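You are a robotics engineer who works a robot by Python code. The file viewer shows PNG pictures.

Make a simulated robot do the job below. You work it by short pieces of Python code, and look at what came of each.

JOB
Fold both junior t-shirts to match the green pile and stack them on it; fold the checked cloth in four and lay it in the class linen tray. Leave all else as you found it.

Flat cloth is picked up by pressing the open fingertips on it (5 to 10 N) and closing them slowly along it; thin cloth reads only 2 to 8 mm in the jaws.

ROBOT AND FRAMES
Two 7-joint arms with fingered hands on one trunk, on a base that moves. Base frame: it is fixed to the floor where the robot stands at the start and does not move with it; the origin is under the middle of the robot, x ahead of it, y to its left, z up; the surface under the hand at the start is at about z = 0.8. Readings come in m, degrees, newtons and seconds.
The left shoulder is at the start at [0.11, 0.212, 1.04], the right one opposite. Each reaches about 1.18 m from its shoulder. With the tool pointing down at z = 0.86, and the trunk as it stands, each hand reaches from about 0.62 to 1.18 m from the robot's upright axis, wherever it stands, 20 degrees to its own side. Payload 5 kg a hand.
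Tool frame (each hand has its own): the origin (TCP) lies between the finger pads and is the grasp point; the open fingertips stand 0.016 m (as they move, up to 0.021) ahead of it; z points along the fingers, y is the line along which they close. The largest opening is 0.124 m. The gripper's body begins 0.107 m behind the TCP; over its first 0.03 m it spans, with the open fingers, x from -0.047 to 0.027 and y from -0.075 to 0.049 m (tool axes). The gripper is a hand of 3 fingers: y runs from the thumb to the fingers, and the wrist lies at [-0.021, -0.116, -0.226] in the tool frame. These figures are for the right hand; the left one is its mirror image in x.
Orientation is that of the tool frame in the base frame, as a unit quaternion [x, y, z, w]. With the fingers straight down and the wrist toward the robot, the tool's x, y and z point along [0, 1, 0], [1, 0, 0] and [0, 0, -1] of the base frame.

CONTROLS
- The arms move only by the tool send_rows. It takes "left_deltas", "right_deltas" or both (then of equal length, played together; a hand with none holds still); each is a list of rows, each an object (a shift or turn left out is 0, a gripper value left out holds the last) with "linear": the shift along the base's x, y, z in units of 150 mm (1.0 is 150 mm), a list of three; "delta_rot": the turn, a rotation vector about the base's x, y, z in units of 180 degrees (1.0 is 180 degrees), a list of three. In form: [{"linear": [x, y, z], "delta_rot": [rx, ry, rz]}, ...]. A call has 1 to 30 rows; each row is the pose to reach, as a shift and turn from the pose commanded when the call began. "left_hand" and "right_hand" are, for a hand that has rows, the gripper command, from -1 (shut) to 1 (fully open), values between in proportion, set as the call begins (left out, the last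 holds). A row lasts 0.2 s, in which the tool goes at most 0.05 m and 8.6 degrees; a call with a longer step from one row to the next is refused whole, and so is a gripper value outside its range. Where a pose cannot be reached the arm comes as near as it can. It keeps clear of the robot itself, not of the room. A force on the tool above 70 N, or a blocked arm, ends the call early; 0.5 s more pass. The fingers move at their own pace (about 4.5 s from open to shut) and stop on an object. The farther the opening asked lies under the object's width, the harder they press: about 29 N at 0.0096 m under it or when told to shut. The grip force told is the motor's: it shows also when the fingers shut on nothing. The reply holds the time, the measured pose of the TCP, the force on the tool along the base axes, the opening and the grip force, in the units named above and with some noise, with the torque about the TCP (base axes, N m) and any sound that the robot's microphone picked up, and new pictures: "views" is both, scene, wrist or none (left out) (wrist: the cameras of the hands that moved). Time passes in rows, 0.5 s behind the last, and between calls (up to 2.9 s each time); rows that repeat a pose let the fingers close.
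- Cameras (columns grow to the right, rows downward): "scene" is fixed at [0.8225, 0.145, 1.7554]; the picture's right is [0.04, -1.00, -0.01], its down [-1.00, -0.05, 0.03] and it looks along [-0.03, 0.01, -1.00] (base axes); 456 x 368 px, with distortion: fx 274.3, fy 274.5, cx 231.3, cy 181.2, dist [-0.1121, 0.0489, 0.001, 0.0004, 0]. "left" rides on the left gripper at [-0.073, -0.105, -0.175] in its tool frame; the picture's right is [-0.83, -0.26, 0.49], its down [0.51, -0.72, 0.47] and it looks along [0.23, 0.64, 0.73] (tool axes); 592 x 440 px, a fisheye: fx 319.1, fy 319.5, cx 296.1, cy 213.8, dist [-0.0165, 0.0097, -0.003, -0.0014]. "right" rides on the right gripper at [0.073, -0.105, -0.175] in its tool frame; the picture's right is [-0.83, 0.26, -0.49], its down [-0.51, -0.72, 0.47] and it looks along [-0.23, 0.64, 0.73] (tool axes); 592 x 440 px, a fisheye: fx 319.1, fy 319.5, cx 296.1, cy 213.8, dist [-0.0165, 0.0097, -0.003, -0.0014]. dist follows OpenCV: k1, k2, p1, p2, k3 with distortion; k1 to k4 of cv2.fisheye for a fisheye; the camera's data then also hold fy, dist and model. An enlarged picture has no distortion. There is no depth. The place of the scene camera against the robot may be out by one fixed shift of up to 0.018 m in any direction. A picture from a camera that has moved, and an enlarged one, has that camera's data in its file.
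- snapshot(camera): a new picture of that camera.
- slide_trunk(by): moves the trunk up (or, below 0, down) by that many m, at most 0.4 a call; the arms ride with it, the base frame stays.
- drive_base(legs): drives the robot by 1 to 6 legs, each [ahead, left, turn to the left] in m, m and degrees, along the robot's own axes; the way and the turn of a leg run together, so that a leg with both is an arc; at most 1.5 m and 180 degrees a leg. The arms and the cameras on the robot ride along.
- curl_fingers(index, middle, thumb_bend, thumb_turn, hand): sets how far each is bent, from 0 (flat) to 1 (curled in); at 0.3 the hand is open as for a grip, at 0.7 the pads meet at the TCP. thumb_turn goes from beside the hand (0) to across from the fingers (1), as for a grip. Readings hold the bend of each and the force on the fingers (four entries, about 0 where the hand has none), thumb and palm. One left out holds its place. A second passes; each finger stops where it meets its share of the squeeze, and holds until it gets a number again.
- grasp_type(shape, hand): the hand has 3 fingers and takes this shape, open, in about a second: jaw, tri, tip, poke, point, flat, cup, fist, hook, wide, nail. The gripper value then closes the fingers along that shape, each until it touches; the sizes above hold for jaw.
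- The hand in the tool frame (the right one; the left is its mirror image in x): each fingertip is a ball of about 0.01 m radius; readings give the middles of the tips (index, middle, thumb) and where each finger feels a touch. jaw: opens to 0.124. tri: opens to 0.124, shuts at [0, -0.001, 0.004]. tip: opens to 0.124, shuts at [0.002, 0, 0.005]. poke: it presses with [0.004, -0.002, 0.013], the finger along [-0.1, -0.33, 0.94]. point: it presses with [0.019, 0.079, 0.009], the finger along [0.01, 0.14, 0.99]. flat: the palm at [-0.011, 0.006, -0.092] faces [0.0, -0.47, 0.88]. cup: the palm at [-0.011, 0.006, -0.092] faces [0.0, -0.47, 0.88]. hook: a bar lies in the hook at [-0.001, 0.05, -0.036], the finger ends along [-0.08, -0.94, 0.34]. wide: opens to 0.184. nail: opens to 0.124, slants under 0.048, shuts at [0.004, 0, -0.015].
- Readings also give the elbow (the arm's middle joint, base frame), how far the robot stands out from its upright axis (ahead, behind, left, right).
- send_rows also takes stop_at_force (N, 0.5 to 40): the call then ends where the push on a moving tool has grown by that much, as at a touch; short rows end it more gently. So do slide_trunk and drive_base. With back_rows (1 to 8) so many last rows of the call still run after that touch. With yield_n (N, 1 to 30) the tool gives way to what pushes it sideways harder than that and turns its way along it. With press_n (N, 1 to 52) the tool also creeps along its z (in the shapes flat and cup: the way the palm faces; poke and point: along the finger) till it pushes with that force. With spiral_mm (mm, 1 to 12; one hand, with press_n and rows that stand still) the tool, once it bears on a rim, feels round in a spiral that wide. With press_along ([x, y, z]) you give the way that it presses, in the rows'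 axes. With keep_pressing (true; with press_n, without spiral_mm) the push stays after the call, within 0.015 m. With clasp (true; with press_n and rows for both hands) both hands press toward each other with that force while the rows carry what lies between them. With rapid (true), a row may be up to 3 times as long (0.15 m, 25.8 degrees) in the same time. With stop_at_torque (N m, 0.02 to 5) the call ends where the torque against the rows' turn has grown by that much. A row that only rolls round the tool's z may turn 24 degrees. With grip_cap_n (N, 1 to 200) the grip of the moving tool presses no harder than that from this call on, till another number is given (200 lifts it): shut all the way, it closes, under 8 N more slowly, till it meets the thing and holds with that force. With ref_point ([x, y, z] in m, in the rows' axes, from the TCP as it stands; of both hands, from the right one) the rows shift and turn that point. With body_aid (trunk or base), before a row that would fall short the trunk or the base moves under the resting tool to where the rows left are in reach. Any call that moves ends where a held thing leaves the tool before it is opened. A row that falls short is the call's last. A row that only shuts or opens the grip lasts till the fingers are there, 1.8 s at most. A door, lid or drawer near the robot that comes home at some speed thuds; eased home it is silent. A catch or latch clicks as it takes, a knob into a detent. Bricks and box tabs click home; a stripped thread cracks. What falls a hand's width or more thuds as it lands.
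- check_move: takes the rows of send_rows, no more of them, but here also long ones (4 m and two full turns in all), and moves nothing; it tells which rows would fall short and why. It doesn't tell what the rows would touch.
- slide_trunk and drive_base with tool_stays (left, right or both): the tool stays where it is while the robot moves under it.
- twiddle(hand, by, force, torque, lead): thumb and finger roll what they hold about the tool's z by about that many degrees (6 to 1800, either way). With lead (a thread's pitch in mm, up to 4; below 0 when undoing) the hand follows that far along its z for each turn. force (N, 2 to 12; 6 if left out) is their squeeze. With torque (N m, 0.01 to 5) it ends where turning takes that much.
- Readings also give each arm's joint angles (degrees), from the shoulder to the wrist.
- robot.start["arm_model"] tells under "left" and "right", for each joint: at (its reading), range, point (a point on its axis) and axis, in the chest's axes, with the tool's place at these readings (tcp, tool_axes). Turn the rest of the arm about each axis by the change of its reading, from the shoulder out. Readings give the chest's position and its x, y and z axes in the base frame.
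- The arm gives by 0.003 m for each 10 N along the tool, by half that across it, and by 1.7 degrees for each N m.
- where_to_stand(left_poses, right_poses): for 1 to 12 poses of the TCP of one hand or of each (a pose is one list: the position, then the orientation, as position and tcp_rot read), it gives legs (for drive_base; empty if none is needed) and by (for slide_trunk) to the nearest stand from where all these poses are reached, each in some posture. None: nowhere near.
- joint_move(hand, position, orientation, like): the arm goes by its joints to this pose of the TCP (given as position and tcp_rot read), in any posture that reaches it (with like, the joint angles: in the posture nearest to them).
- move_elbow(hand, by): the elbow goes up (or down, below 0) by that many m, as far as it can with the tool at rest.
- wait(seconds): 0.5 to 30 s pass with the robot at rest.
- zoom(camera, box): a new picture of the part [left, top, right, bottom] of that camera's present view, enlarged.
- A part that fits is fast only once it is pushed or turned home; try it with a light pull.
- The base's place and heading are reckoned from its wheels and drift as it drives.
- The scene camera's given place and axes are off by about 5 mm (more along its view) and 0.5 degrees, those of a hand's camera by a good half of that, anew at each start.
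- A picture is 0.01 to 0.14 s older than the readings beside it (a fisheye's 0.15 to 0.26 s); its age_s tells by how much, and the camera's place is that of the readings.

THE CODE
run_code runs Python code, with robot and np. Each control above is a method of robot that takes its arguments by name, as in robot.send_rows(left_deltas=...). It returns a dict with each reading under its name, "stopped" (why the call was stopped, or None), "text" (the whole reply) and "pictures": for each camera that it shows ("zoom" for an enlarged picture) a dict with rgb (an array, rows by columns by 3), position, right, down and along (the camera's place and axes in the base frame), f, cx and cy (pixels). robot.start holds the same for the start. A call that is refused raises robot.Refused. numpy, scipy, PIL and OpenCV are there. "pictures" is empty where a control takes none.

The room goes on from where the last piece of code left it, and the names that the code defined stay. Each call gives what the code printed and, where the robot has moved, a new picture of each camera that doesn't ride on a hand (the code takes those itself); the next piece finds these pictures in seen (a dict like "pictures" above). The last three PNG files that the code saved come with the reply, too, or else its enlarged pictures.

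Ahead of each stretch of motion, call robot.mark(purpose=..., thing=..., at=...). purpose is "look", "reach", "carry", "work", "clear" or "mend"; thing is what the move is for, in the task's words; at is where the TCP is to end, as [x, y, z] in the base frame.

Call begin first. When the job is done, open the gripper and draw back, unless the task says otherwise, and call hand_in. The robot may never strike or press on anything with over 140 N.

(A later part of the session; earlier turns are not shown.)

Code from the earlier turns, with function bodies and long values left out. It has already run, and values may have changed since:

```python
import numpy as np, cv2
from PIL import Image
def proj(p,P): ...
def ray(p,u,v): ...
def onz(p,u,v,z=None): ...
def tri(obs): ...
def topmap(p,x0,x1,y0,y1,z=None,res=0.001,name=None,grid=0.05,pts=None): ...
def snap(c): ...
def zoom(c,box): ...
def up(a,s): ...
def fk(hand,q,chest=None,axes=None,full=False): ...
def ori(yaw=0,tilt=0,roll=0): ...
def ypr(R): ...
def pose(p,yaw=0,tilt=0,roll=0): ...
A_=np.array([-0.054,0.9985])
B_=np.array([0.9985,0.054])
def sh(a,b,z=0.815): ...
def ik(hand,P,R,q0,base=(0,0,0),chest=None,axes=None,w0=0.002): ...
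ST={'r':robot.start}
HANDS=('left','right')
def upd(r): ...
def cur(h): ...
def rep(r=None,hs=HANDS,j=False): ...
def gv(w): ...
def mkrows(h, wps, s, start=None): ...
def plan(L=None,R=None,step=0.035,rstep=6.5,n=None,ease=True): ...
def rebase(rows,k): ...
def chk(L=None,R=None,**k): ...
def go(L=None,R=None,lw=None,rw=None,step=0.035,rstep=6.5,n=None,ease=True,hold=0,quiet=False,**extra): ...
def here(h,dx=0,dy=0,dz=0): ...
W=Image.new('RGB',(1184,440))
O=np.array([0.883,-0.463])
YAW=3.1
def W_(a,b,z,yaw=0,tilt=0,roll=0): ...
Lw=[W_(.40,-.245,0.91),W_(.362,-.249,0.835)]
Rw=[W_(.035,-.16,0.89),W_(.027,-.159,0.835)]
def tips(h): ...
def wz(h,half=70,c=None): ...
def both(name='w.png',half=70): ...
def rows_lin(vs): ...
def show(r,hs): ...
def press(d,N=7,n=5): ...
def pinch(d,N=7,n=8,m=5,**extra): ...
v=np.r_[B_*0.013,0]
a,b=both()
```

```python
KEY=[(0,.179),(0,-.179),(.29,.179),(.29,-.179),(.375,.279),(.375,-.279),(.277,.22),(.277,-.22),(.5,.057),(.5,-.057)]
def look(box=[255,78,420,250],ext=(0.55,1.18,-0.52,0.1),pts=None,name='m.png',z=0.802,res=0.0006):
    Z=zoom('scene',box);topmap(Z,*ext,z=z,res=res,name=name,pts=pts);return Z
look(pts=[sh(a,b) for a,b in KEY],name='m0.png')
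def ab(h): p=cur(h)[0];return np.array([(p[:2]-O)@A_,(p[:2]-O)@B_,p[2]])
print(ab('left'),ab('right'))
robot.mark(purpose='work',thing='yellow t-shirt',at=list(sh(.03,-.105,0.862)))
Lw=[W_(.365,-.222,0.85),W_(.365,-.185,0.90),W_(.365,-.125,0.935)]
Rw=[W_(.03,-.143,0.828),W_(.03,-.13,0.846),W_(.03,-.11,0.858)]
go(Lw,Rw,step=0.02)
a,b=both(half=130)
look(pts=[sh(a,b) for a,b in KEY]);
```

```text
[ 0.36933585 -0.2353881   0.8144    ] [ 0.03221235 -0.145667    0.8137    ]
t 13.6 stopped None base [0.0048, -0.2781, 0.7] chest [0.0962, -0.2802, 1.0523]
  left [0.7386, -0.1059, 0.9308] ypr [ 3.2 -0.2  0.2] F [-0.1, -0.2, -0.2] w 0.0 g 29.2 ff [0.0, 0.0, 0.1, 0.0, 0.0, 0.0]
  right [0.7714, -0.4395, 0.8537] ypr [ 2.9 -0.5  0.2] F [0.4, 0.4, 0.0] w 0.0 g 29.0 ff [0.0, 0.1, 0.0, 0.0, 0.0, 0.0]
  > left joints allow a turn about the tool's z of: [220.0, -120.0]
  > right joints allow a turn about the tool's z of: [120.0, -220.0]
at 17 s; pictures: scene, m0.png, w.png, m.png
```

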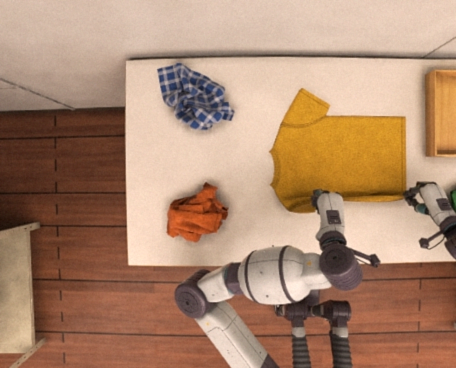

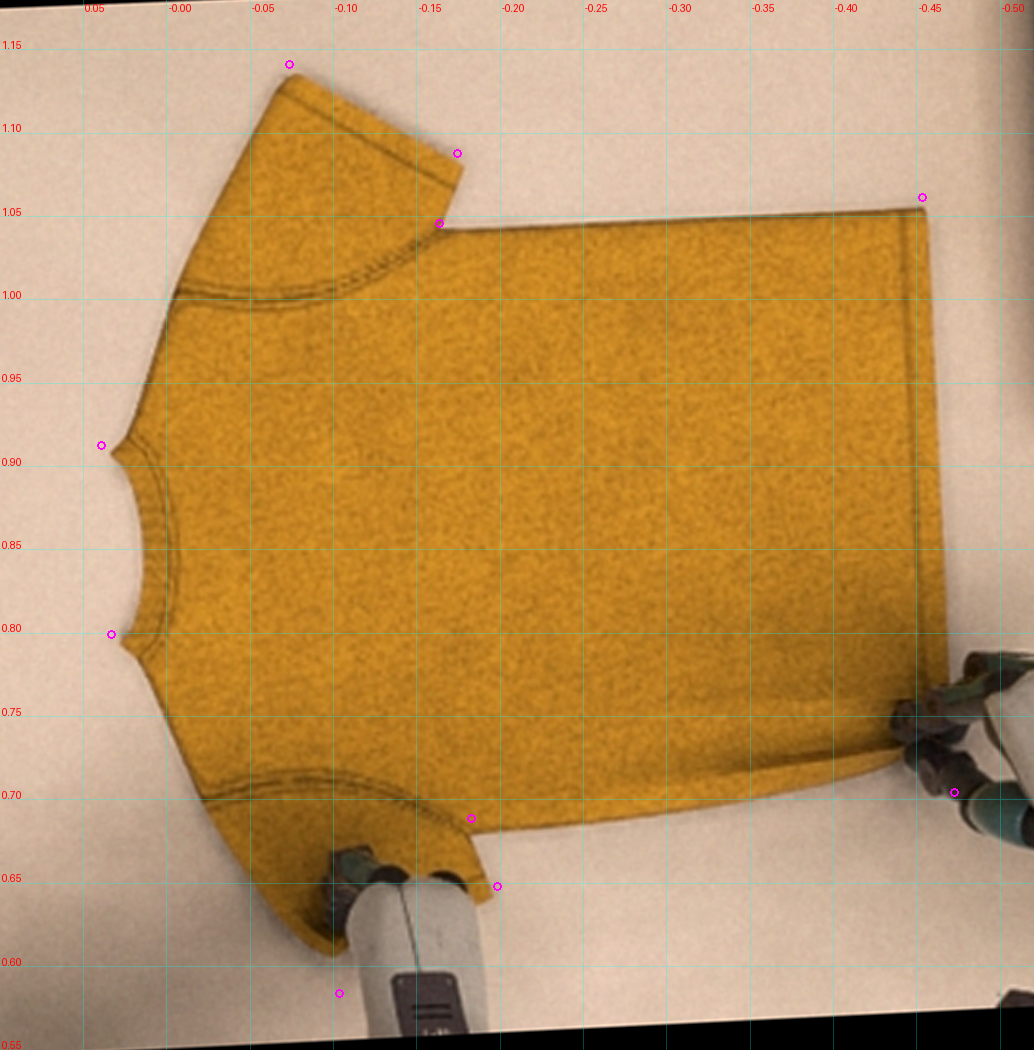

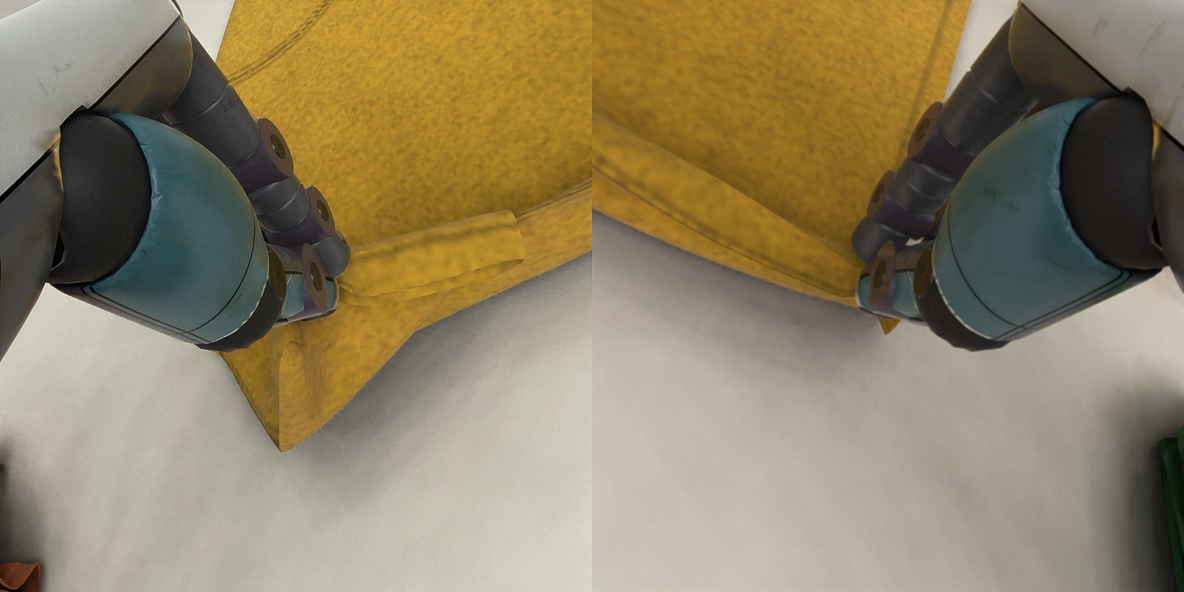

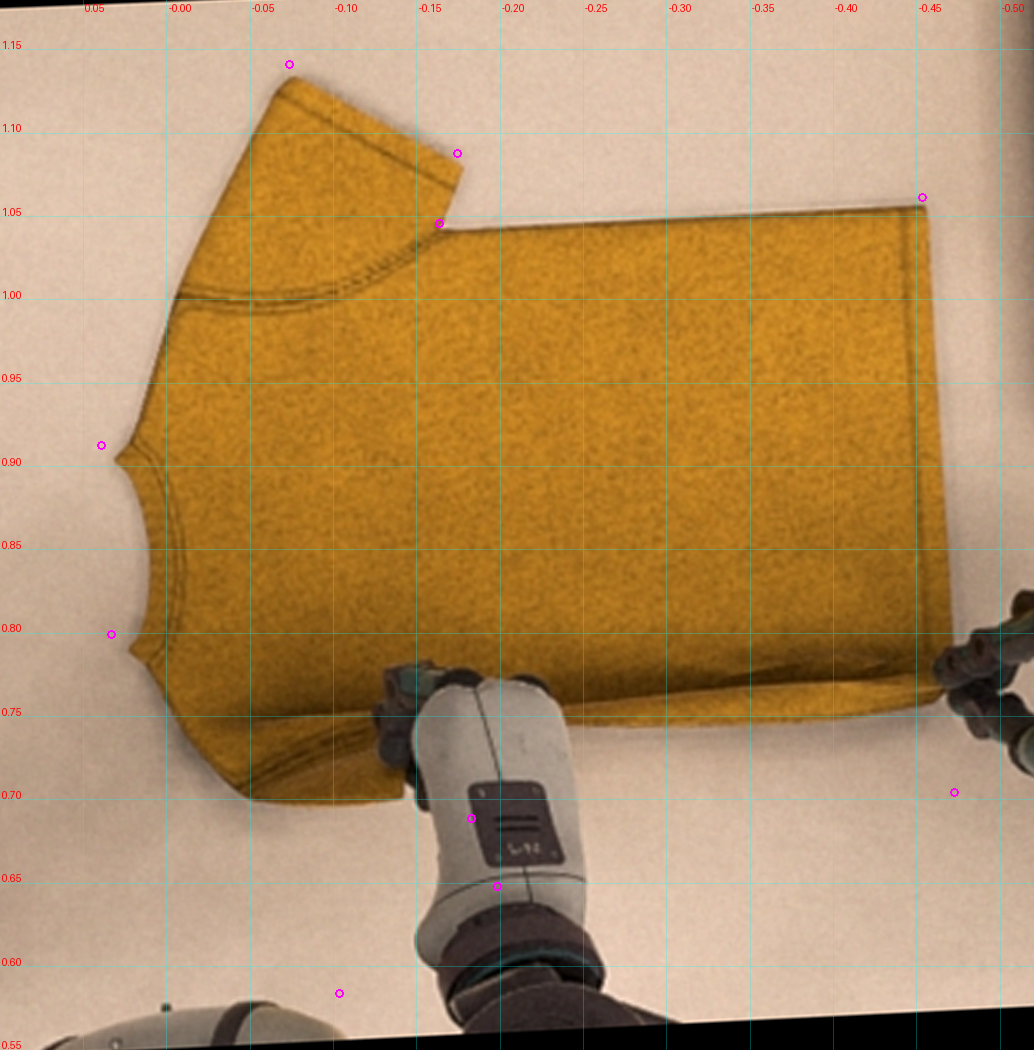

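```python
O=np.array([0.876,-0.466])
print(ab('left'),ab('right'))
Lw=[W_(.366,-.05,0.925,0,-8),W_(.366,.005,0.885,0,-16),W_(.366,.04,0.835,0,-22)]
Rw=[W_(.031,-.082,0.853,0,-8),W_(.031,-.062,0.843,0,-16),W_(.031,-.048,0.83,0,-22)]
chk(Lw,Rw)
go(Lw,Rw,step=0.02,hold=1)
a,b=both(half=150)
look(pts=[sh(a,b) for a,b in KEY+[(0,-.0975),(.25,-.0975),(.47,-.0975)]]);
```

```text
[ 0.36697945 -0.1177485   0.9308    ] [ 0.03210865 -0.1030121   0.8537    ]
7 rows: every row is in reach
left fingertips at the last pose, as now bent (base frame): [[0.896, -0.108, 0.831], [0.897, -0.082, 0.829], [0.887, -0.097, 0.835]]
right fingertips at the last pose, as now bent (base frame): [[0.829, -0.43, 0.824], [0.828, -0.454, 0.826], [0.816, -0.44, 0.83]]
t 21.0 stopped None base [0.0048, -0.2781, 0.7] chest [0.0959, -0.2803, 1.0526]
  left [0.8956, -0.0985, 0.8358] ypr [  3.  -21.8  -0.3] F [-0.4, -0.2, 0.0] w 0.0 g 28.6 ff [0.0, 0.0, 0.0, 0.0, 0.0, 0.1]
  right [0.8261, -0.4378, 0.8307] ypr [  3.2 -21.9  -0.4] F [0.4, -0.1, 0.0] w 0.0 g 29.2 ff [0.0, 0.1, 0.1, 0.0, 0.0, 0.0]
  > left joints allow a turn about the tool's z of: [100.0, -100.0]
  > right joints allow a turn about the tool's z of: [120.0, -120.0]
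at 21 s; pictures: scene, w.png, m.png
```

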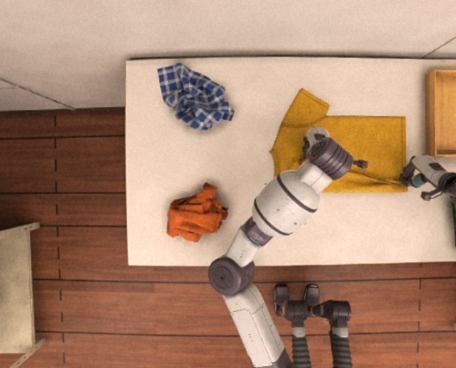

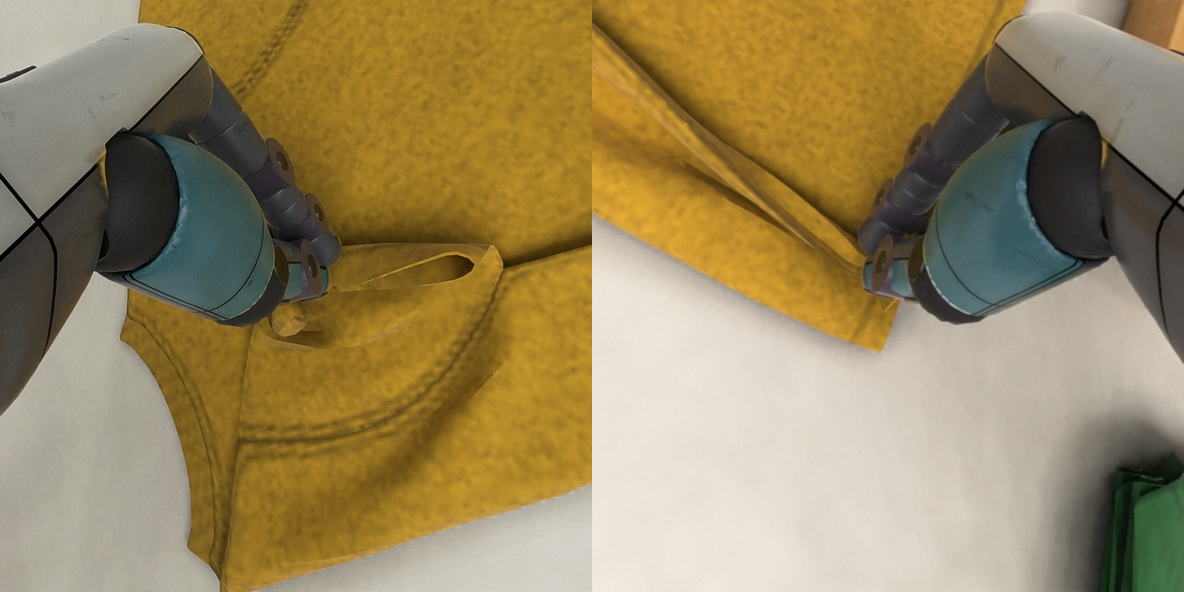

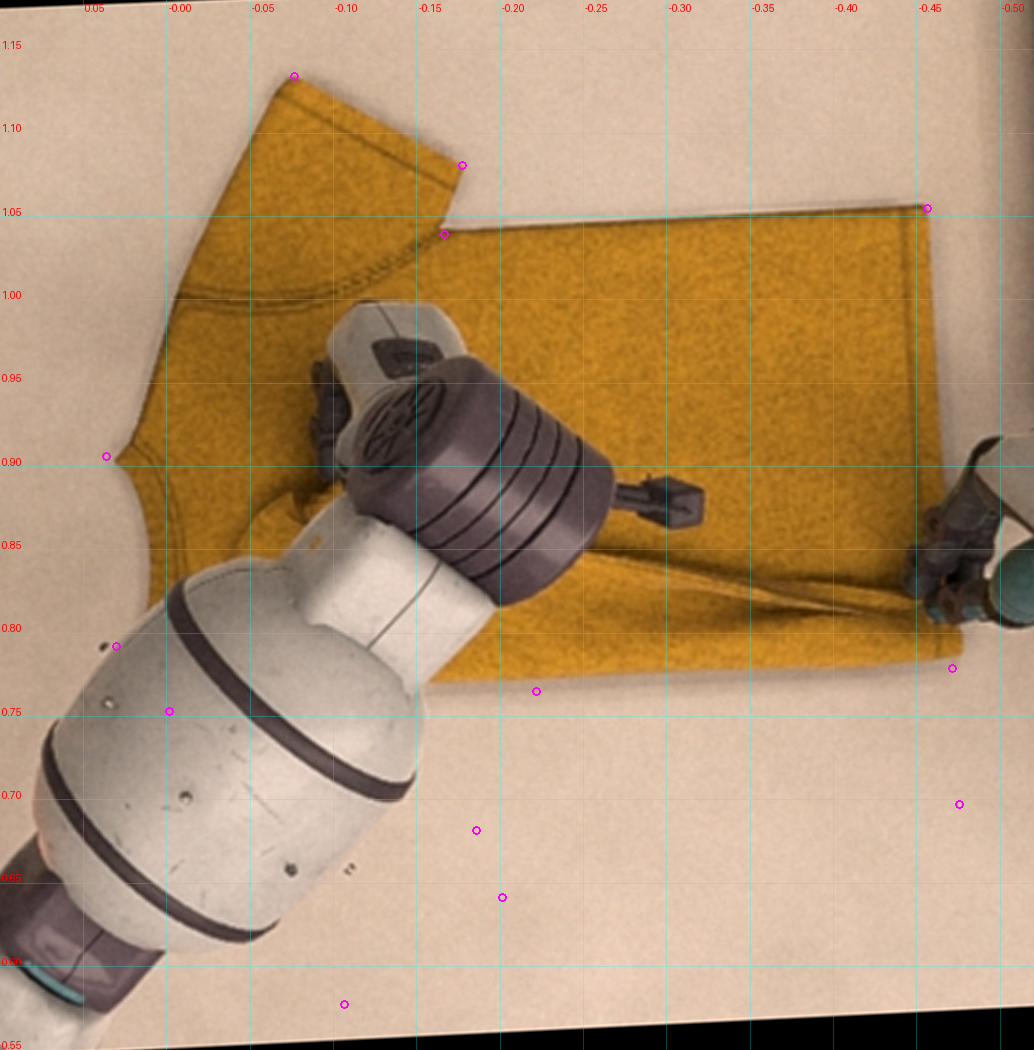

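```python
robot.mark(purpose='clear',thing='yellow t-shirt',at=list(sh(.031,0.0,0.85)))
go([W_(.366,.046,0.835,0,-22)],[W_(.031,-.044,0.831,0,-22)],lw=0.032,rw=0.032,n=4,hold=2)
a,b=both(half=150,name='w0.png')
Lw=[W_(.366,.085,0.836,0,-15),W_(.366,.15,0.88,0,-3)]
Rw=[W_(.031,0.0,0.832,0,-15),W_(.031,.06,0.875,0,-3)]
go(Lw,Rw,step=0.02)
a,b=both(half=200)
look(pts=[sh(a,b) for a,b in KEY+[(0,-.0975),(.25,-.0975),(.47,-.0975)]]);
```

```text
t 22.6 stopped None base [0.0048, -0.2781, 0.7] chest [0.0961, -0.2802, 1.0526]
  left [0.9021, -0.098, 0.835] ypr [  3.  -22.3   0.1] F [-0.1, 0.2, 0.3] w 0.0322 g 0.1 ff [0.0, 0.1, 0.0, 0.1, 0.0, 0.0]
  right [0.8311, -0.4372, 0.8307] ypr [  3.1 -21.7   0.1] F [0.5, -0.1, 0.1] w 0.0322 g 0.1 ff [0.0, 0.0, 0.0, 0.0, 0.1, 0.0]
  > left joints allow a turn about the tool's z of: [100.0, -100.0]
  > right joints allow a turn about the tool's z of: [120.0, -120.0]
t 24.7 stopped None base [0.0048, -0.2782, 0.7] chest [0.0964, -0.2803, 1.0518]
  left [1.0064, -0.0931, 0.8793] ypr [ 2.9 -2.7  0.2] F [-0.1, -0.1, -0.2] w 0.0322 g 0.0 ff [0.0, 0.0, 0.1, 0.0, 0.1, 0.1]
  right [0.9333, -0.4318, 0.8751] ypr [ 3.2 -3.2 -0.2] F [0.2, 0.2, 0.0] w 0.0322 g 0.0 ff [0.0, 0.0, 0.1, 0.1, 0.0, 0.0]
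  > left joints allow a turn about the tool's z of: [80.0, -90.0]
  > right joints allow a turn about the tool's z of: [130.0, -120.0]
at 25 s; pictures: scene, w0.png, w.png, m.png
```

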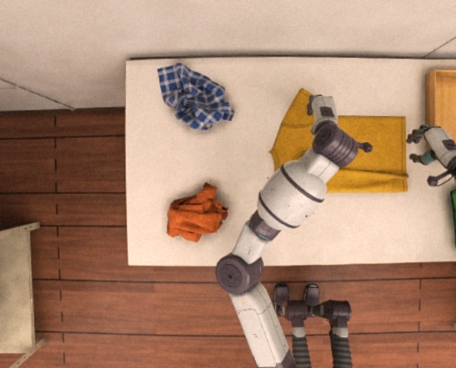

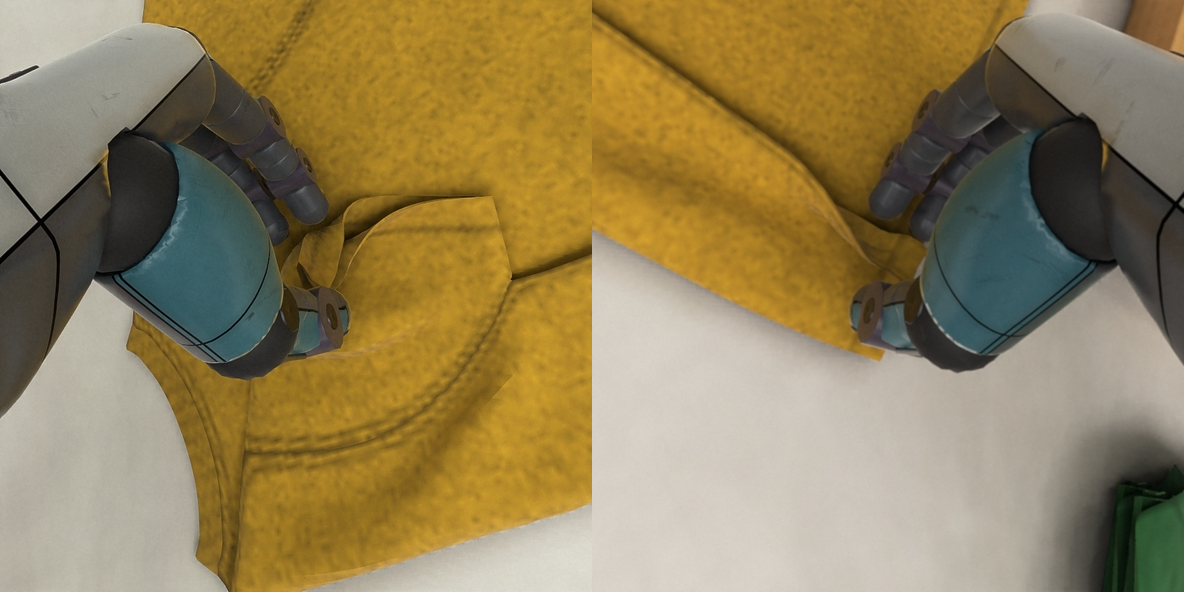

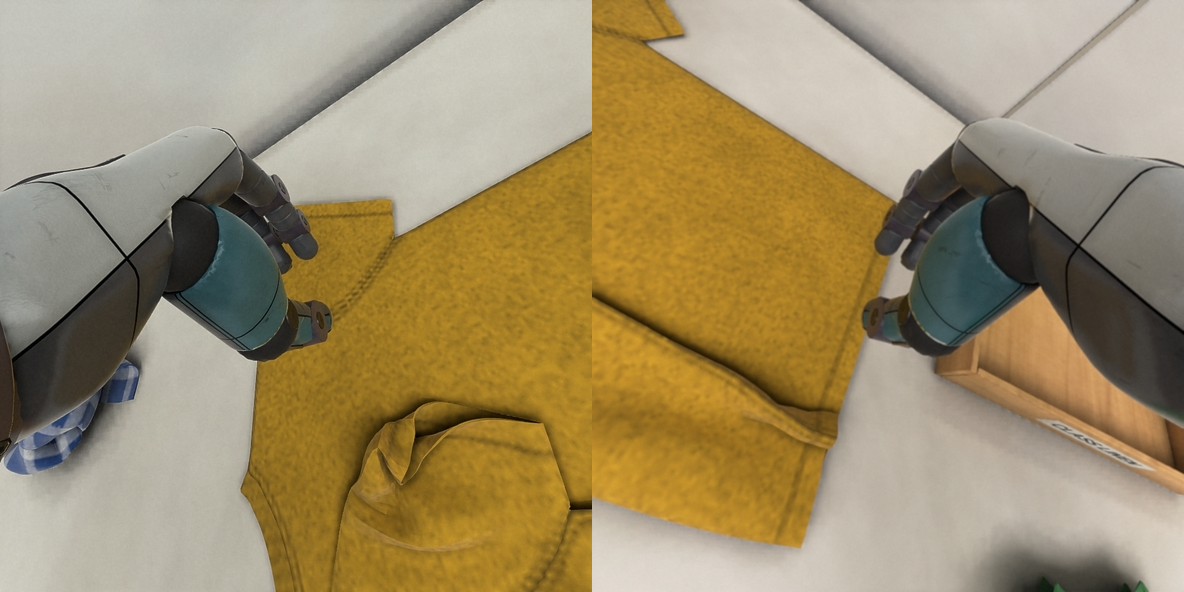

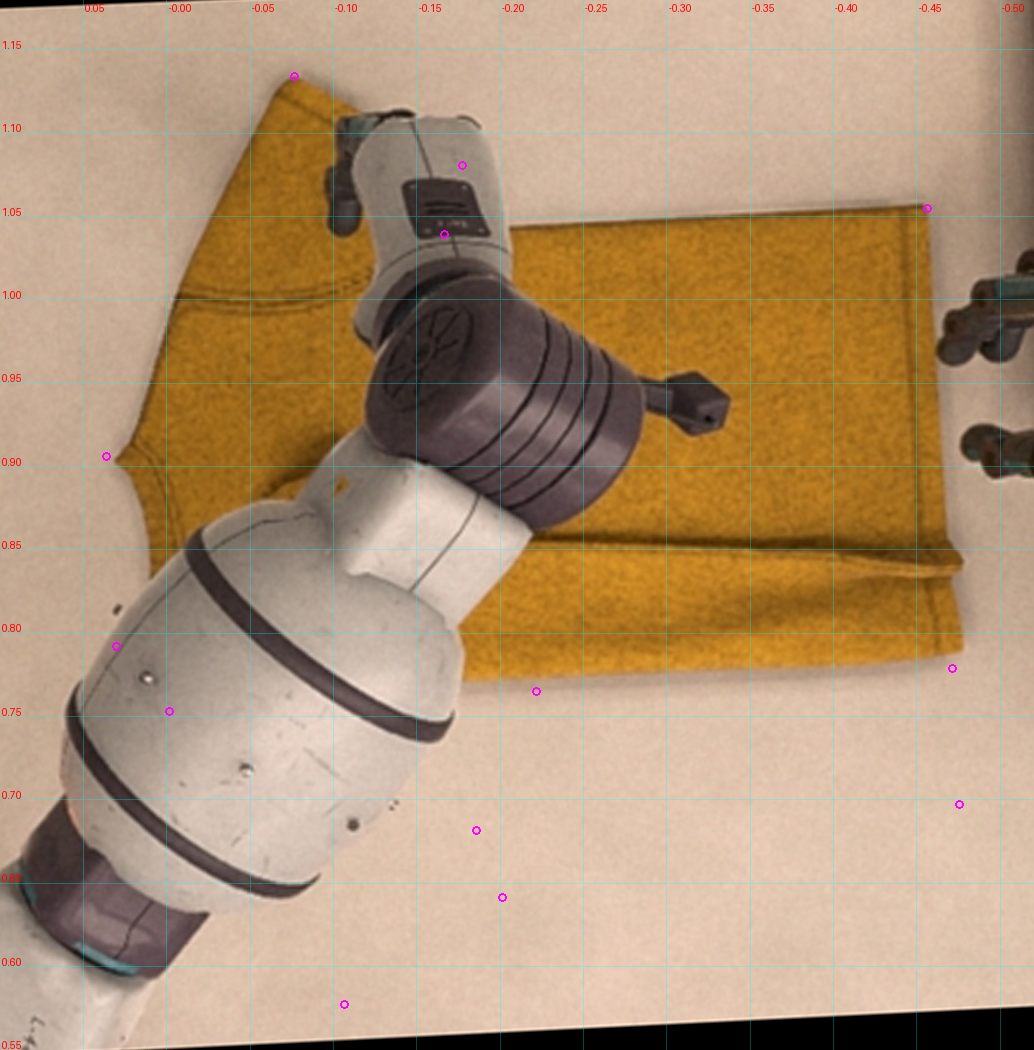

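```python
p=zoom('left',[150,150,520,440]);topmap(p,0.7,1.15,-0.3,0.1,z=0.805,res=0.0006,name='m0.png',pts=[sh(a,b) for a,b in KEY+[(0,-.0975),(.25,-.0975),(.47,-.0975)]])
Lw=[W_(.364,.225,0.865),W_(.362,.249,0.832)];Rw=[W_(.03,.135,0.862),W_(.03,.158,0.832)]
chk(Lw,Rw)
robot.mark(purpose='reach',thing='yellow t-shirt',at=list(sh(.03,.158,0.814)))
go(Lw,Rw,lw=0.028,rw=0.028,step=0.022,hold=1)
def tipmaps(hs=HANDS,name='w.png',z=0.801,half=90):
    W=Image.new('RGB',(600*len(hs),600))
    for i,h in enumerate(hs):
        p=wz(h,half);c=cur(h)[0];topmap(p,c[0]-.09,c[0]+.09,c[1]-.09,c[1]+.09,z=z,res=0.0003,name='/tmp/t.png',grid=0.02,pts=list(tips(h)));W.paste(Image.open('/tmp/t.png'),(600*i,0))
    W.save(name)
tipmaps()
```

```text
5 rows: every row is in reach
left fingertips at the last pose, as now bent (base frame): [[1.131, -0.098, 0.827], [1.13, -0.073, 0.828], [1.078, -0.092, 0.828]]
right fingertips at the last pose, as now bent (base frame): [[1.058, -0.418, 0.827], [1.059, -0.442, 0.827], [1.006, -0.429, 0.828]]
t 26.8 stopped None base [0.0047, -0.2781, 0.7] chest [0.0959, -0.2801, 1.0528]
  left [1.1043, -0.0899, 0.8321] ypr [ 3.2 -0.2  0. ] F [0.0, -0.1, -0.2] w 0.0288 g 0.0 ff [0.0, 0.0, 0.1, 0.0, 0.0, 0.0]
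  right [1.0323, -0.4269, 0.8316] ypr [3.2 0.  0.2] F [0.3, 0.3, -0.2] w 0.0305 g 0.0 ff [0.0, 0.0, 0.0, 0.0, 0.1, 0.0]
  > left joints allow a turn about the tool's z of: [40.0, -50.0]
  > right joints allow a turn about the tool's z of: [90.0, -70.0]
at 27 s; pictures: scene, m0.png, t.png, w.png
```

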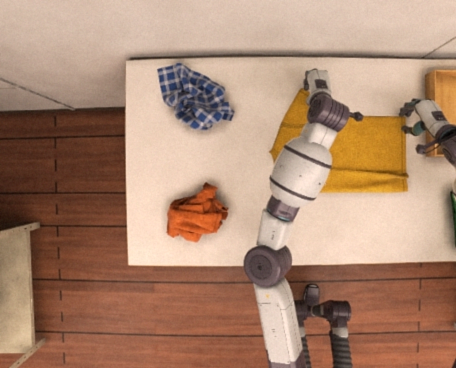

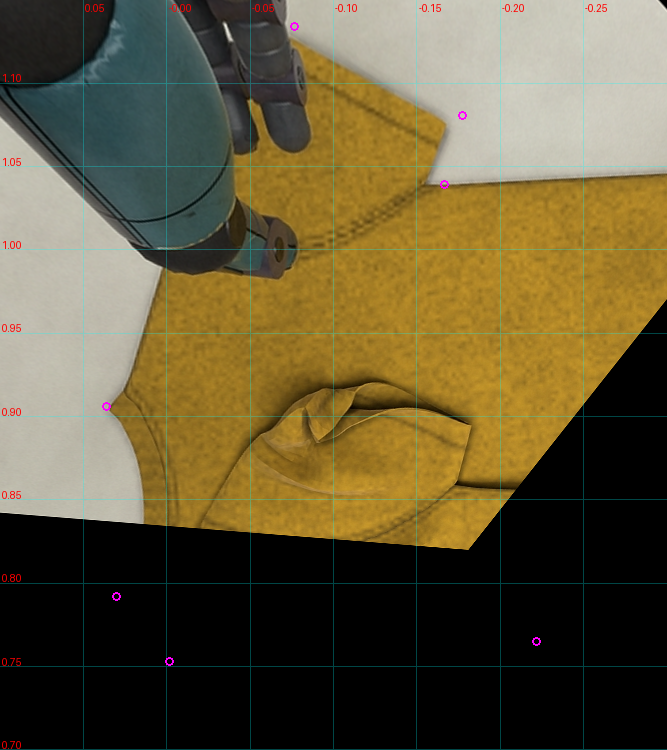

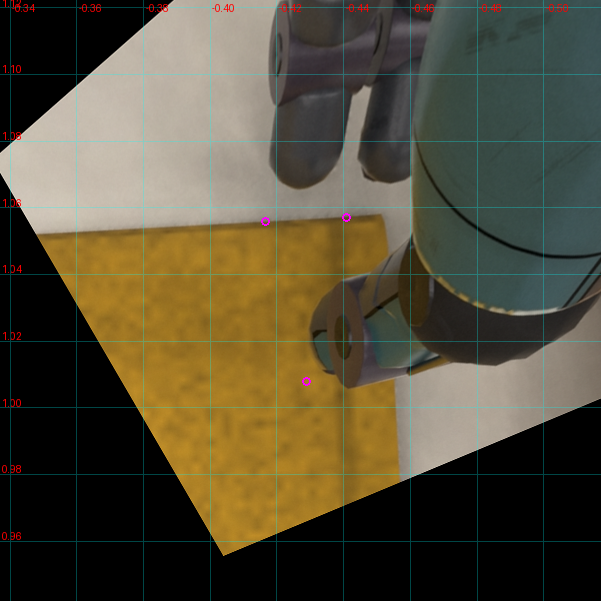

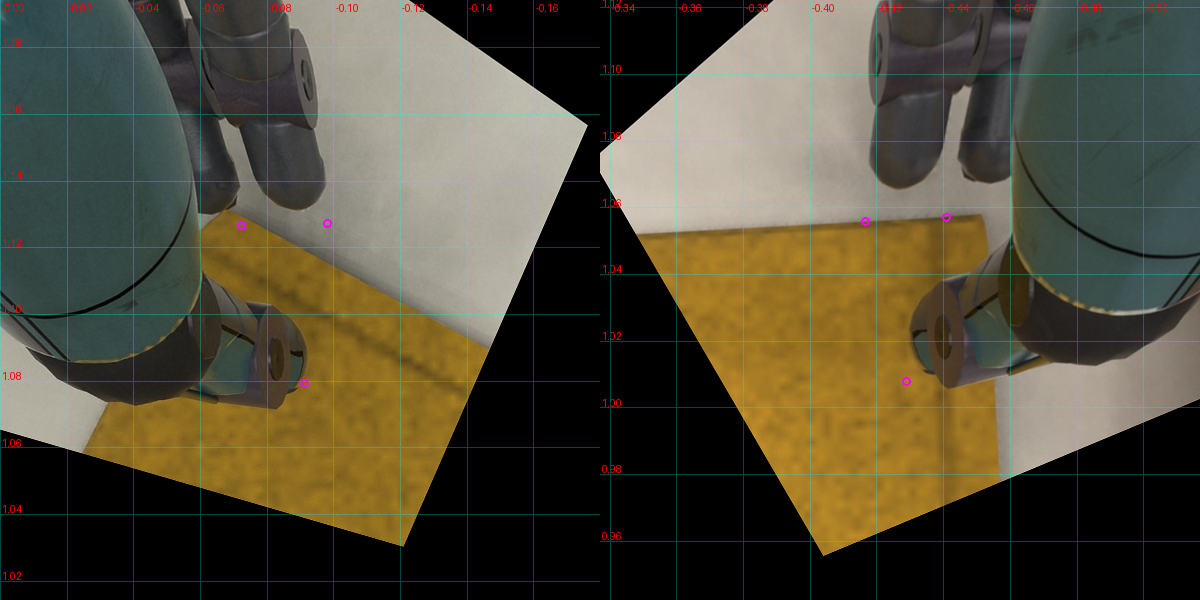

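```python
def tipmaps(hs=HANDS,name='w.png',z=0.801,half=90,ext=0.09):
    W=Image.new('RGB',(600*len(hs),600))
    for i,h in enumerate(hs):
        p=wz(h,half);c=cur(h)[0];topmap(p,c[0]-ext,c[0]+ext,c[1]-ext,c[1]+ext,z=z,res=ext/300,name=name,grid=0.02,pts=list(tips(h)));W.paste(Image.open(name),(600*i,0))
    W.save(name)
press({'left':[-0.003,0.011,-0.015],'right':[0.001,0.0,-0.015]},n=5)
v=np.r_[-B_*0.013,0]
pinch({'left':v,'right':v},n=7)
print(ab('left'),ab('right'))
both(name='w0.png')
robot.mark(purpose='work',thing='yellow t-shirt',at=list(sh(.03,.072,0.83)))
aL=ab('left')[0];aR=ab('right')[0]
Lw=[W_(aL,.222,0.85,0,3),W_(aL,.185,0.895,0,8),W_(aL,.12,0.93,0,16)]
Rw=[W_(aR,.142,0.826,0,3),W_(aR,.133,0.842,0,8),W_(aR,.115,0.853,0,16)]
go(Lw,Rw,step=0.02)
a,b=both(half=150)
```

```text
t 28.3 stopped None base [0.0048, -0.2781, 0.7] chest [0.0944, -0.2802, 1.0532]
  left [1.1008, -0.0797, 0.8126] ypr [ 3.1 -0.  -0.2] F [0.9, -0.1, 7.5] w 0.0282 g 0.0 ff [0.0, 0.1, 0.0, 0.1, 0.1, 0.0]
  right [1.0321, -0.4272, 0.8114] ypr [3.1 0.  0.3] F [-0.4, 0.0, 6.1] w 0.0259 g 2.8 ff [0.0, 0.1, 0.0, 0.1, 0.0, 0.1]
t 30.4 stopped None base [0.0048, -0.2781, 0.7] chest [0.0944, -0.2802, 1.0532]
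  left [1.0879, -0.0807, 0.8125] ypr [ 3.1  0.1 -0.2] F [-0.6, -1.9, 8.0] w 0.0 g 29.2 ff [0.0, 0.0, 0.0, 0.1, 0.1, 0.1]
  right [1.0203, -0.4274, 0.8103] ypr [3.2 0.5 0.5] F [1.1, 2.4, 7.6] w 0.0056 g 28.9 ff [0.1, 0.1, 0.1, 0.0, 0.1, 0.0]
[0.37327945 0.23238835 0.8125    ] [0.0307499  0.14616795 0.8103    ]
t 33.1 stopped stopped in row 7 (right hand): the held thing left the tool; the commanded pose is now the measured one base [0.0048, -0.2781, 0.7] chest [0.097, -0.2805, 1.0518]
  left [1.0396, -0.0826, 0.8903] ypr [3.3 8.2 0. ] F [0.2, -0.2, 0.0] w 0.0 g 29.1 ff [0.0, 0.0, 0.1, 0.0, 0.0, 0.0]
  right [1.0076, -0.4289, 0.8364] ypr [ 2.6  8.  -0.3] F [0.3, -0.1, 0.0] w 0.0 g 18.1 ff [0.0, 0.0, 0.1, 0.1, 0.0, 0.1]
  > left joints allow a turn about the tool's z of: [90.0, -100.0]
  > right joints allow a turn about the tool's z of: [120.0, -100.0]
  > stopped in row 7 (right hand): the held thing left the tool; the commanded pose is now the measured one
at 35 s; pictures: scene, w0.png, w.png
```

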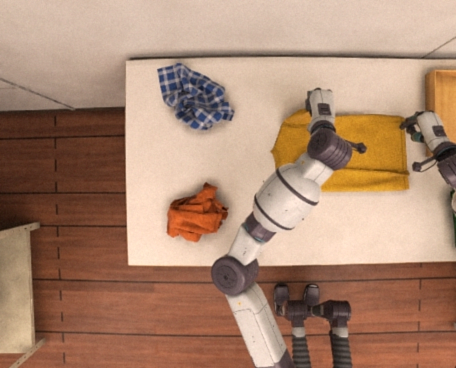

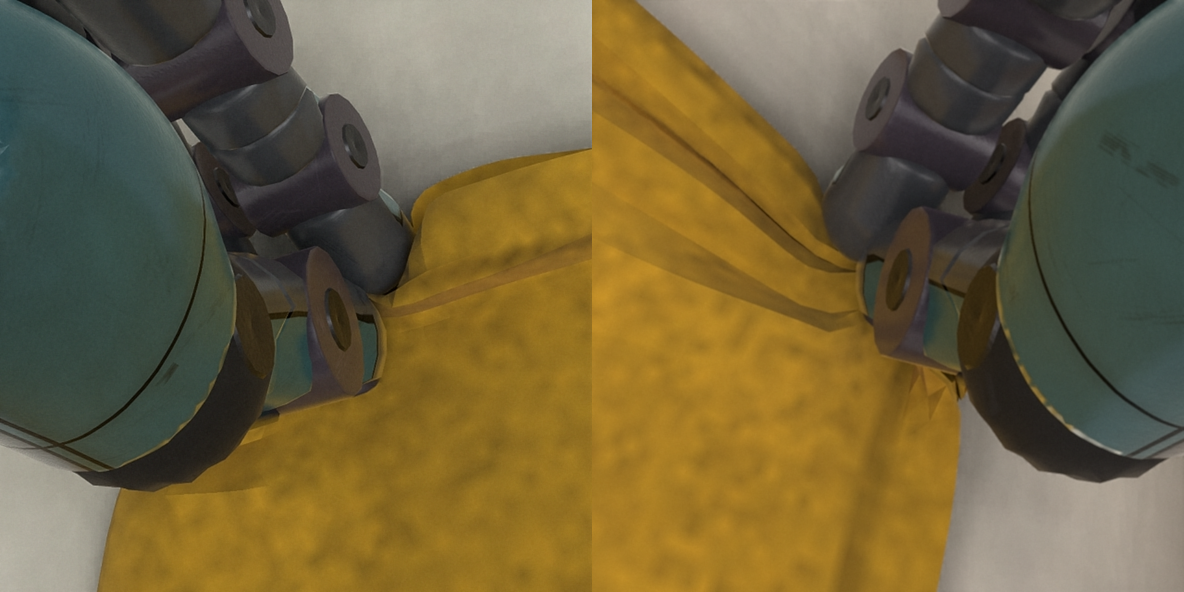

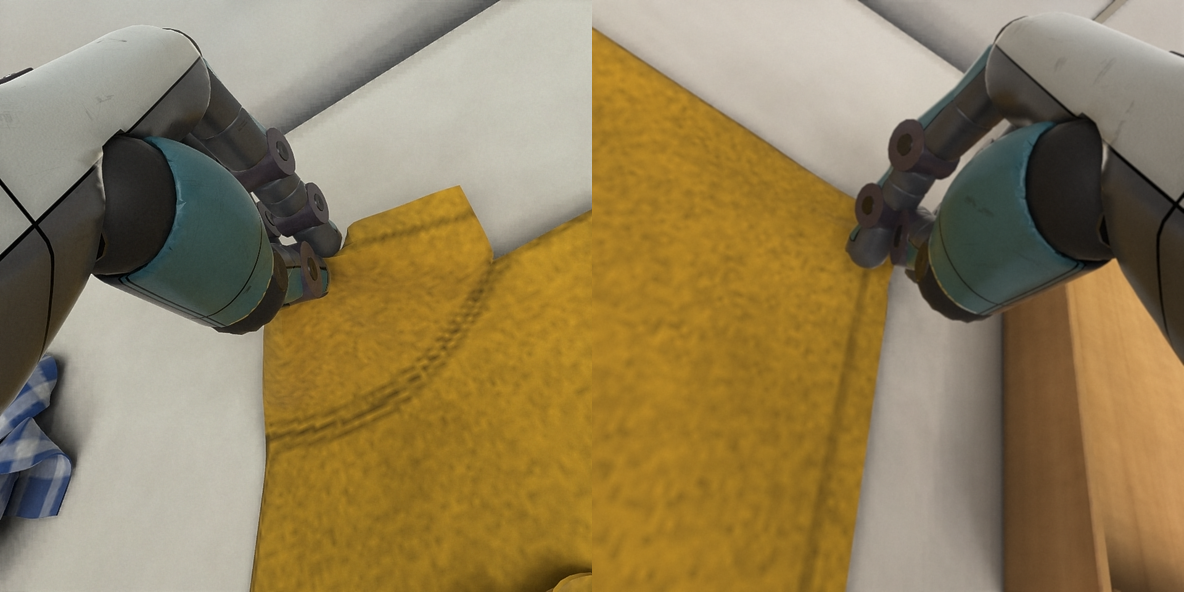

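```python
rep(j=True);print(ST['r']['right_bend'],ST['r']['left_bend'])
look(pts=[sh(a,b) for a,b in KEY+[(0,-.0975),(.25,-.0975),(.47,-.0975)]]);
tipmaps(('right',))
```

```text
t 33.1 stopped stopped in row 7 (right hand): the held thing left the tool; the commanded pose is now the measured one base [0.0048, -0.2781, 0.7] chest [0.097, -0.2805, 1.0518]
  left [1.0396, -0.0826, 0.8903] ypr [3.3 8.2 0. ] F [0.2, -0.2, 0.0] w 0.0 g 29.1 ff [0.0, 0.0, 0.1, 0.0, 0.0, 0.0]
    q [114.3, 29.6, -56.5, 72.9, 41.9, -74.3, 37.3] el [0.5321, 0.1451, 0.953] tips [[-0.01, 0.005, 0.0053], [0.0144, 0.0042, 0.0039], [0.0014, -0.0086, 0.0028]]
  right [1.0076, -0.4289, 0.8364] ypr [ 2.6  8.  -0.3] F [0.3, -0.1, 0.0] w 0.0 g 18.1 ff [0.0, 0.0, 0.1, 0.1, 0.0, 0.1]
    q [118.5, 34.8, -73.2, 80.4, 49.0, -66.1, 45.5] el [0.5231, -0.7341, 0.9779] tips [[0.0103, 0.0041, 0.003], [-0.0157, 0.0037, 0.0029], [-0.002, 0.0068, -0.0019]]
[0.71, 0.72, 0.74, 1.0] [0.7, 0.71, 0.7, 1.0]
at 38 s; pictures: m.png, w.png
```

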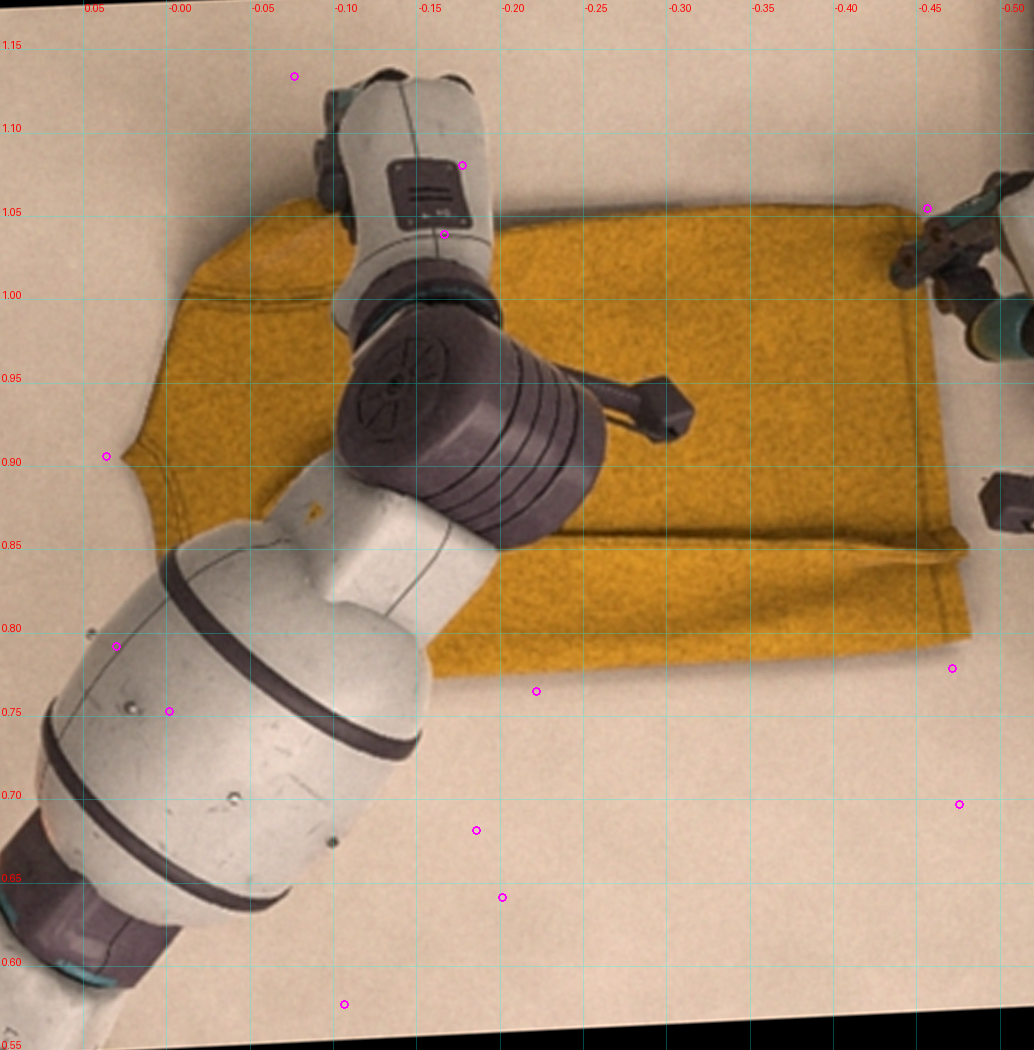

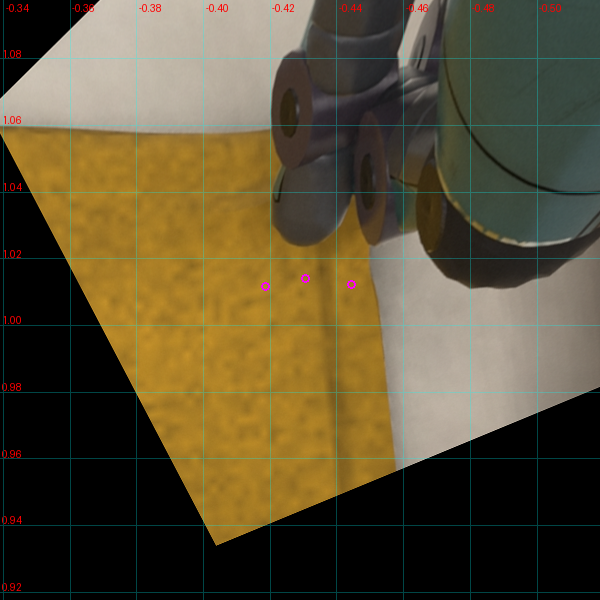

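```python
a=wz('left',40,c=cur('right')[0]);b=wz('right',50);c=zoom('scene',[390,105,430,140])
W=Image.new('RGB',(1900,592));W.paste(up(a['rgb'],1),(0,0));W.paste(up(b['rgb'],1),(592,0));W.paste(up(c['rgb'],1.55),(1184,0));W.save('w.png')
```

```text
Traceback (most recent call last):
  File "code19", line 2, in <module>
    a=wz('left',40,c=cur('right')[0]);b=wz('right',50);c=zoom('scene',[390,105,430,140])
  File "code10", line 12, in wz
    return zoom(h,[max(0,u-half),max(0,v-half),min(592,u+half),min(440,v+half)])
  File "code2", line 56, in zoom
    def zoom(c,box): return robot.zoom(camera=c,box=[int(b) for b in box])['pictures']['zoom']
                            ~~~~~~~~~~^^^^^^^^^^^^^^^^^^^^^^^^^^^^^^^^^^^^
Refused: 622 is not a number from 0 to 592
at 38 s; pictures: none, as the robot has not moved
```

```python
def wz(h,half=70,c=None):
    p=snap(h);u,v=proj(p,cur(h)[0] if c is None else c)
    u=np.clip(u,half,592-half);v=np.clip(v,min(half,220),440-min(half,220))
    return zoom(h,[max(0,u-half),max(0,v-half),min(592,u+half),min(440,v+half)])
b=wz('right',50);c=zoom('scene',[390,105,430,140])
W=Image.new('RGB',(1300,592));W.paste(up(b['rgb'],1),(0,0));W.paste(up(c['rgb'],1.55),(592,0));W.save('w.png')
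```

```text
at 38 s; pictures: w.png
```

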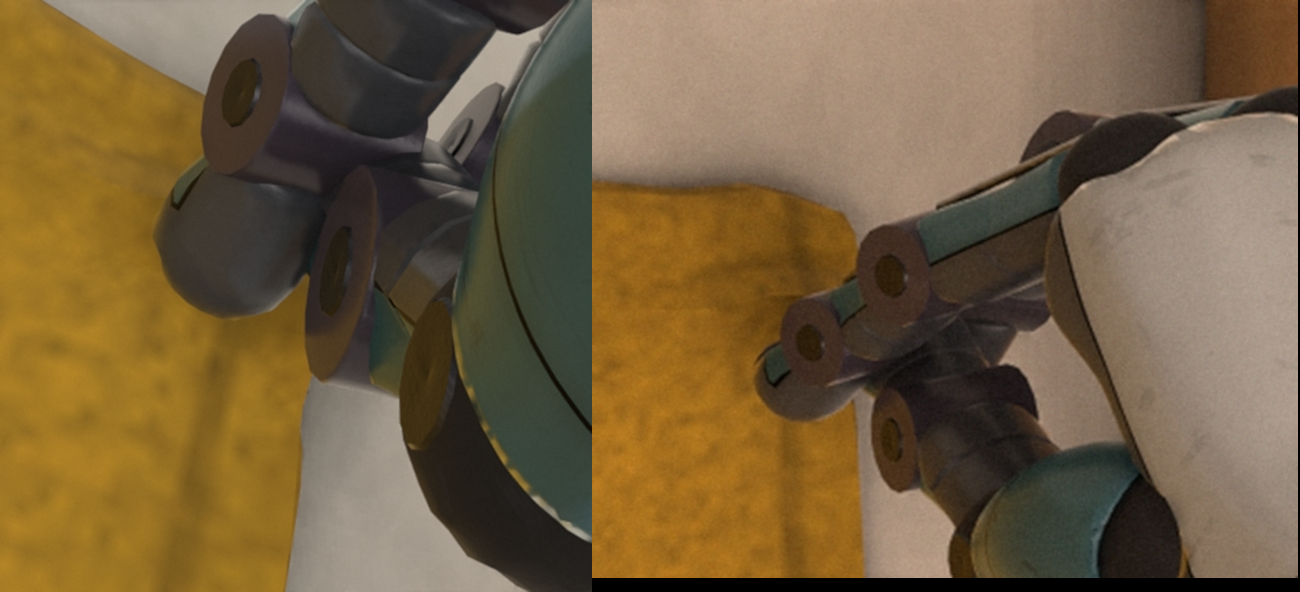

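```python
robot.mark(purpose='mend',thing='yellow t-shirt',at=[1.035,-0.425,0.813])
go(R=[[1.022,-0.426,0.838,YAW,3,0],[1.035,-0.425,0.829,YAW,0,0]],rw=0.032,n=6,hold=2);rep(hs=['right'],j=True)
tipmaps(('right',),name='w0.png')
```

```text
t 39.9 stopped None base [0.0048, -0.2781, 0.7] chest [0.0965, -0.2805, 1.0519]
  right [1.0344, -0.4247, 0.8298] ypr [ 3.2 -0.  -0.2] F [0.1, 0.1, 0.0] w 0.0331 g 0.1 ff [0.1, 0.1, 0.0, 0.0, 0.0, 0.0]
  > right joints allow a turn about the tool's z of: [90.0, -70.0]
t 39.9 stopped None base [0.0048, -0.2781, 0.7] chest [0.0965, -0.2805, 1.0519]
  right [1.0344, -0.4247, 0.8298] ypr [ 3.2 -0.  -0.2] F [0.1, 0.1, 0.0] w 0.0331 g 0.1 ff [0.1, 0.1, 0.0, 0.0, 0.0, 0.0]
    q [120.4, 28.3, -72.4, 66.9, 56.9, -68.9, 35.8] el [0.549, -0.686, 0.9879] tips [[0.0092, 0.0249, 0.0054], [-0.0166, 0.026, 0.0053], [-0.0007, -0.0263, 0.0033]]
at 41 s; pictures: scene, w0.png
```

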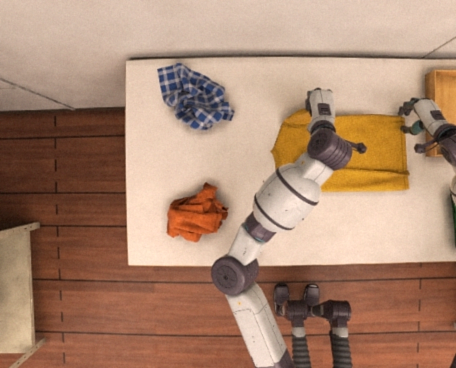

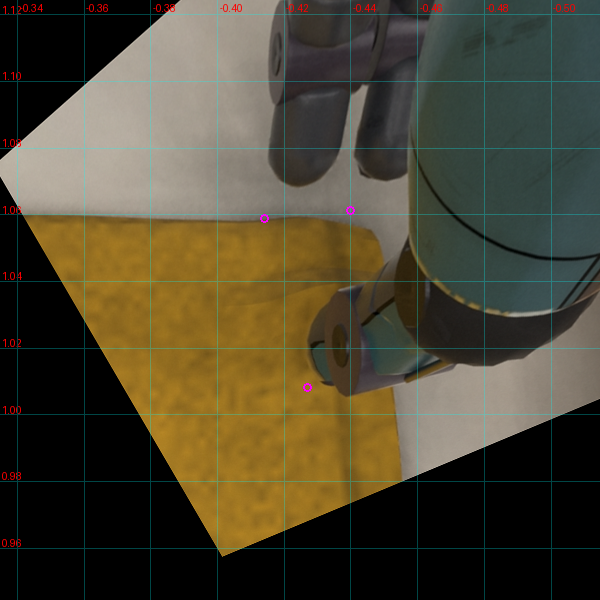

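```python
press({'right':[-0.002,0.002,-0.014]},N=6,n=4)
pinch({'right':np.r_[-B_*0.014,0]},N=6,n=8,grip_cap_n=14);rep(hs=['right'],j=True)
b=wz('right',60);c=zoom('scene',[390,105,430,140])
W=Image.new('RGB',(1300,592));W.paste(up(b['rgb'],1),(0,0));W.paste(up(c['rgb'],1.55),(592,0));W.save('w.png')
```

```text
t 42.2 stopped None base [0.0048, -0.2781, 0.7] chest [0.0958, -0.2803, 1.0521]
  right [1.032, -0.4229, 0.8126] ypr [ 3.2 -0.  -0.2] F [0.2, -0.2, 7.1] w 0.0316 g 0.0 ff [0.0, 0.0, 0.0, 0.0, 0.1, 0.1]
t 44.5 stopped None base [0.0048, -0.2781, 0.7] chest [0.0958, -0.2802, 1.0521]
  right [1.0188, -0.4231, 0.8132] ypr [ 3.2  0.2 -0. ] F [0.9, 0.9, 6.6] w 0.0 g 13.7 ff [0.0, 0.0, 0.0, 0.0, 0.0, 0.0]
t 44.5 stopped None base [0.0048, -0.2781, 0.7] chest [0.0958, -0.2802, 1.0521]
  right [1.0188, -0.4231, 0.8132] ypr [ 3.2  0.2 -0. ] F [0.9, 0.9, 6.6] w 0.0 g 13.7 ff [0.0, 0.0, 0.0, 0.0, 0.0, 0.0]
    q [118.5, 29.9, -72.2, 70.7, 55.4, -69.0, 38.0] el [0.542, -0.6979, 0.976] tips [[0.0086, 0.0049, 0.0053], [-0.0146, 0.0039, 0.0048], [-0.0015, -0.0121, 0.0045]]
at 46 s; pictures: scene, w.png
```

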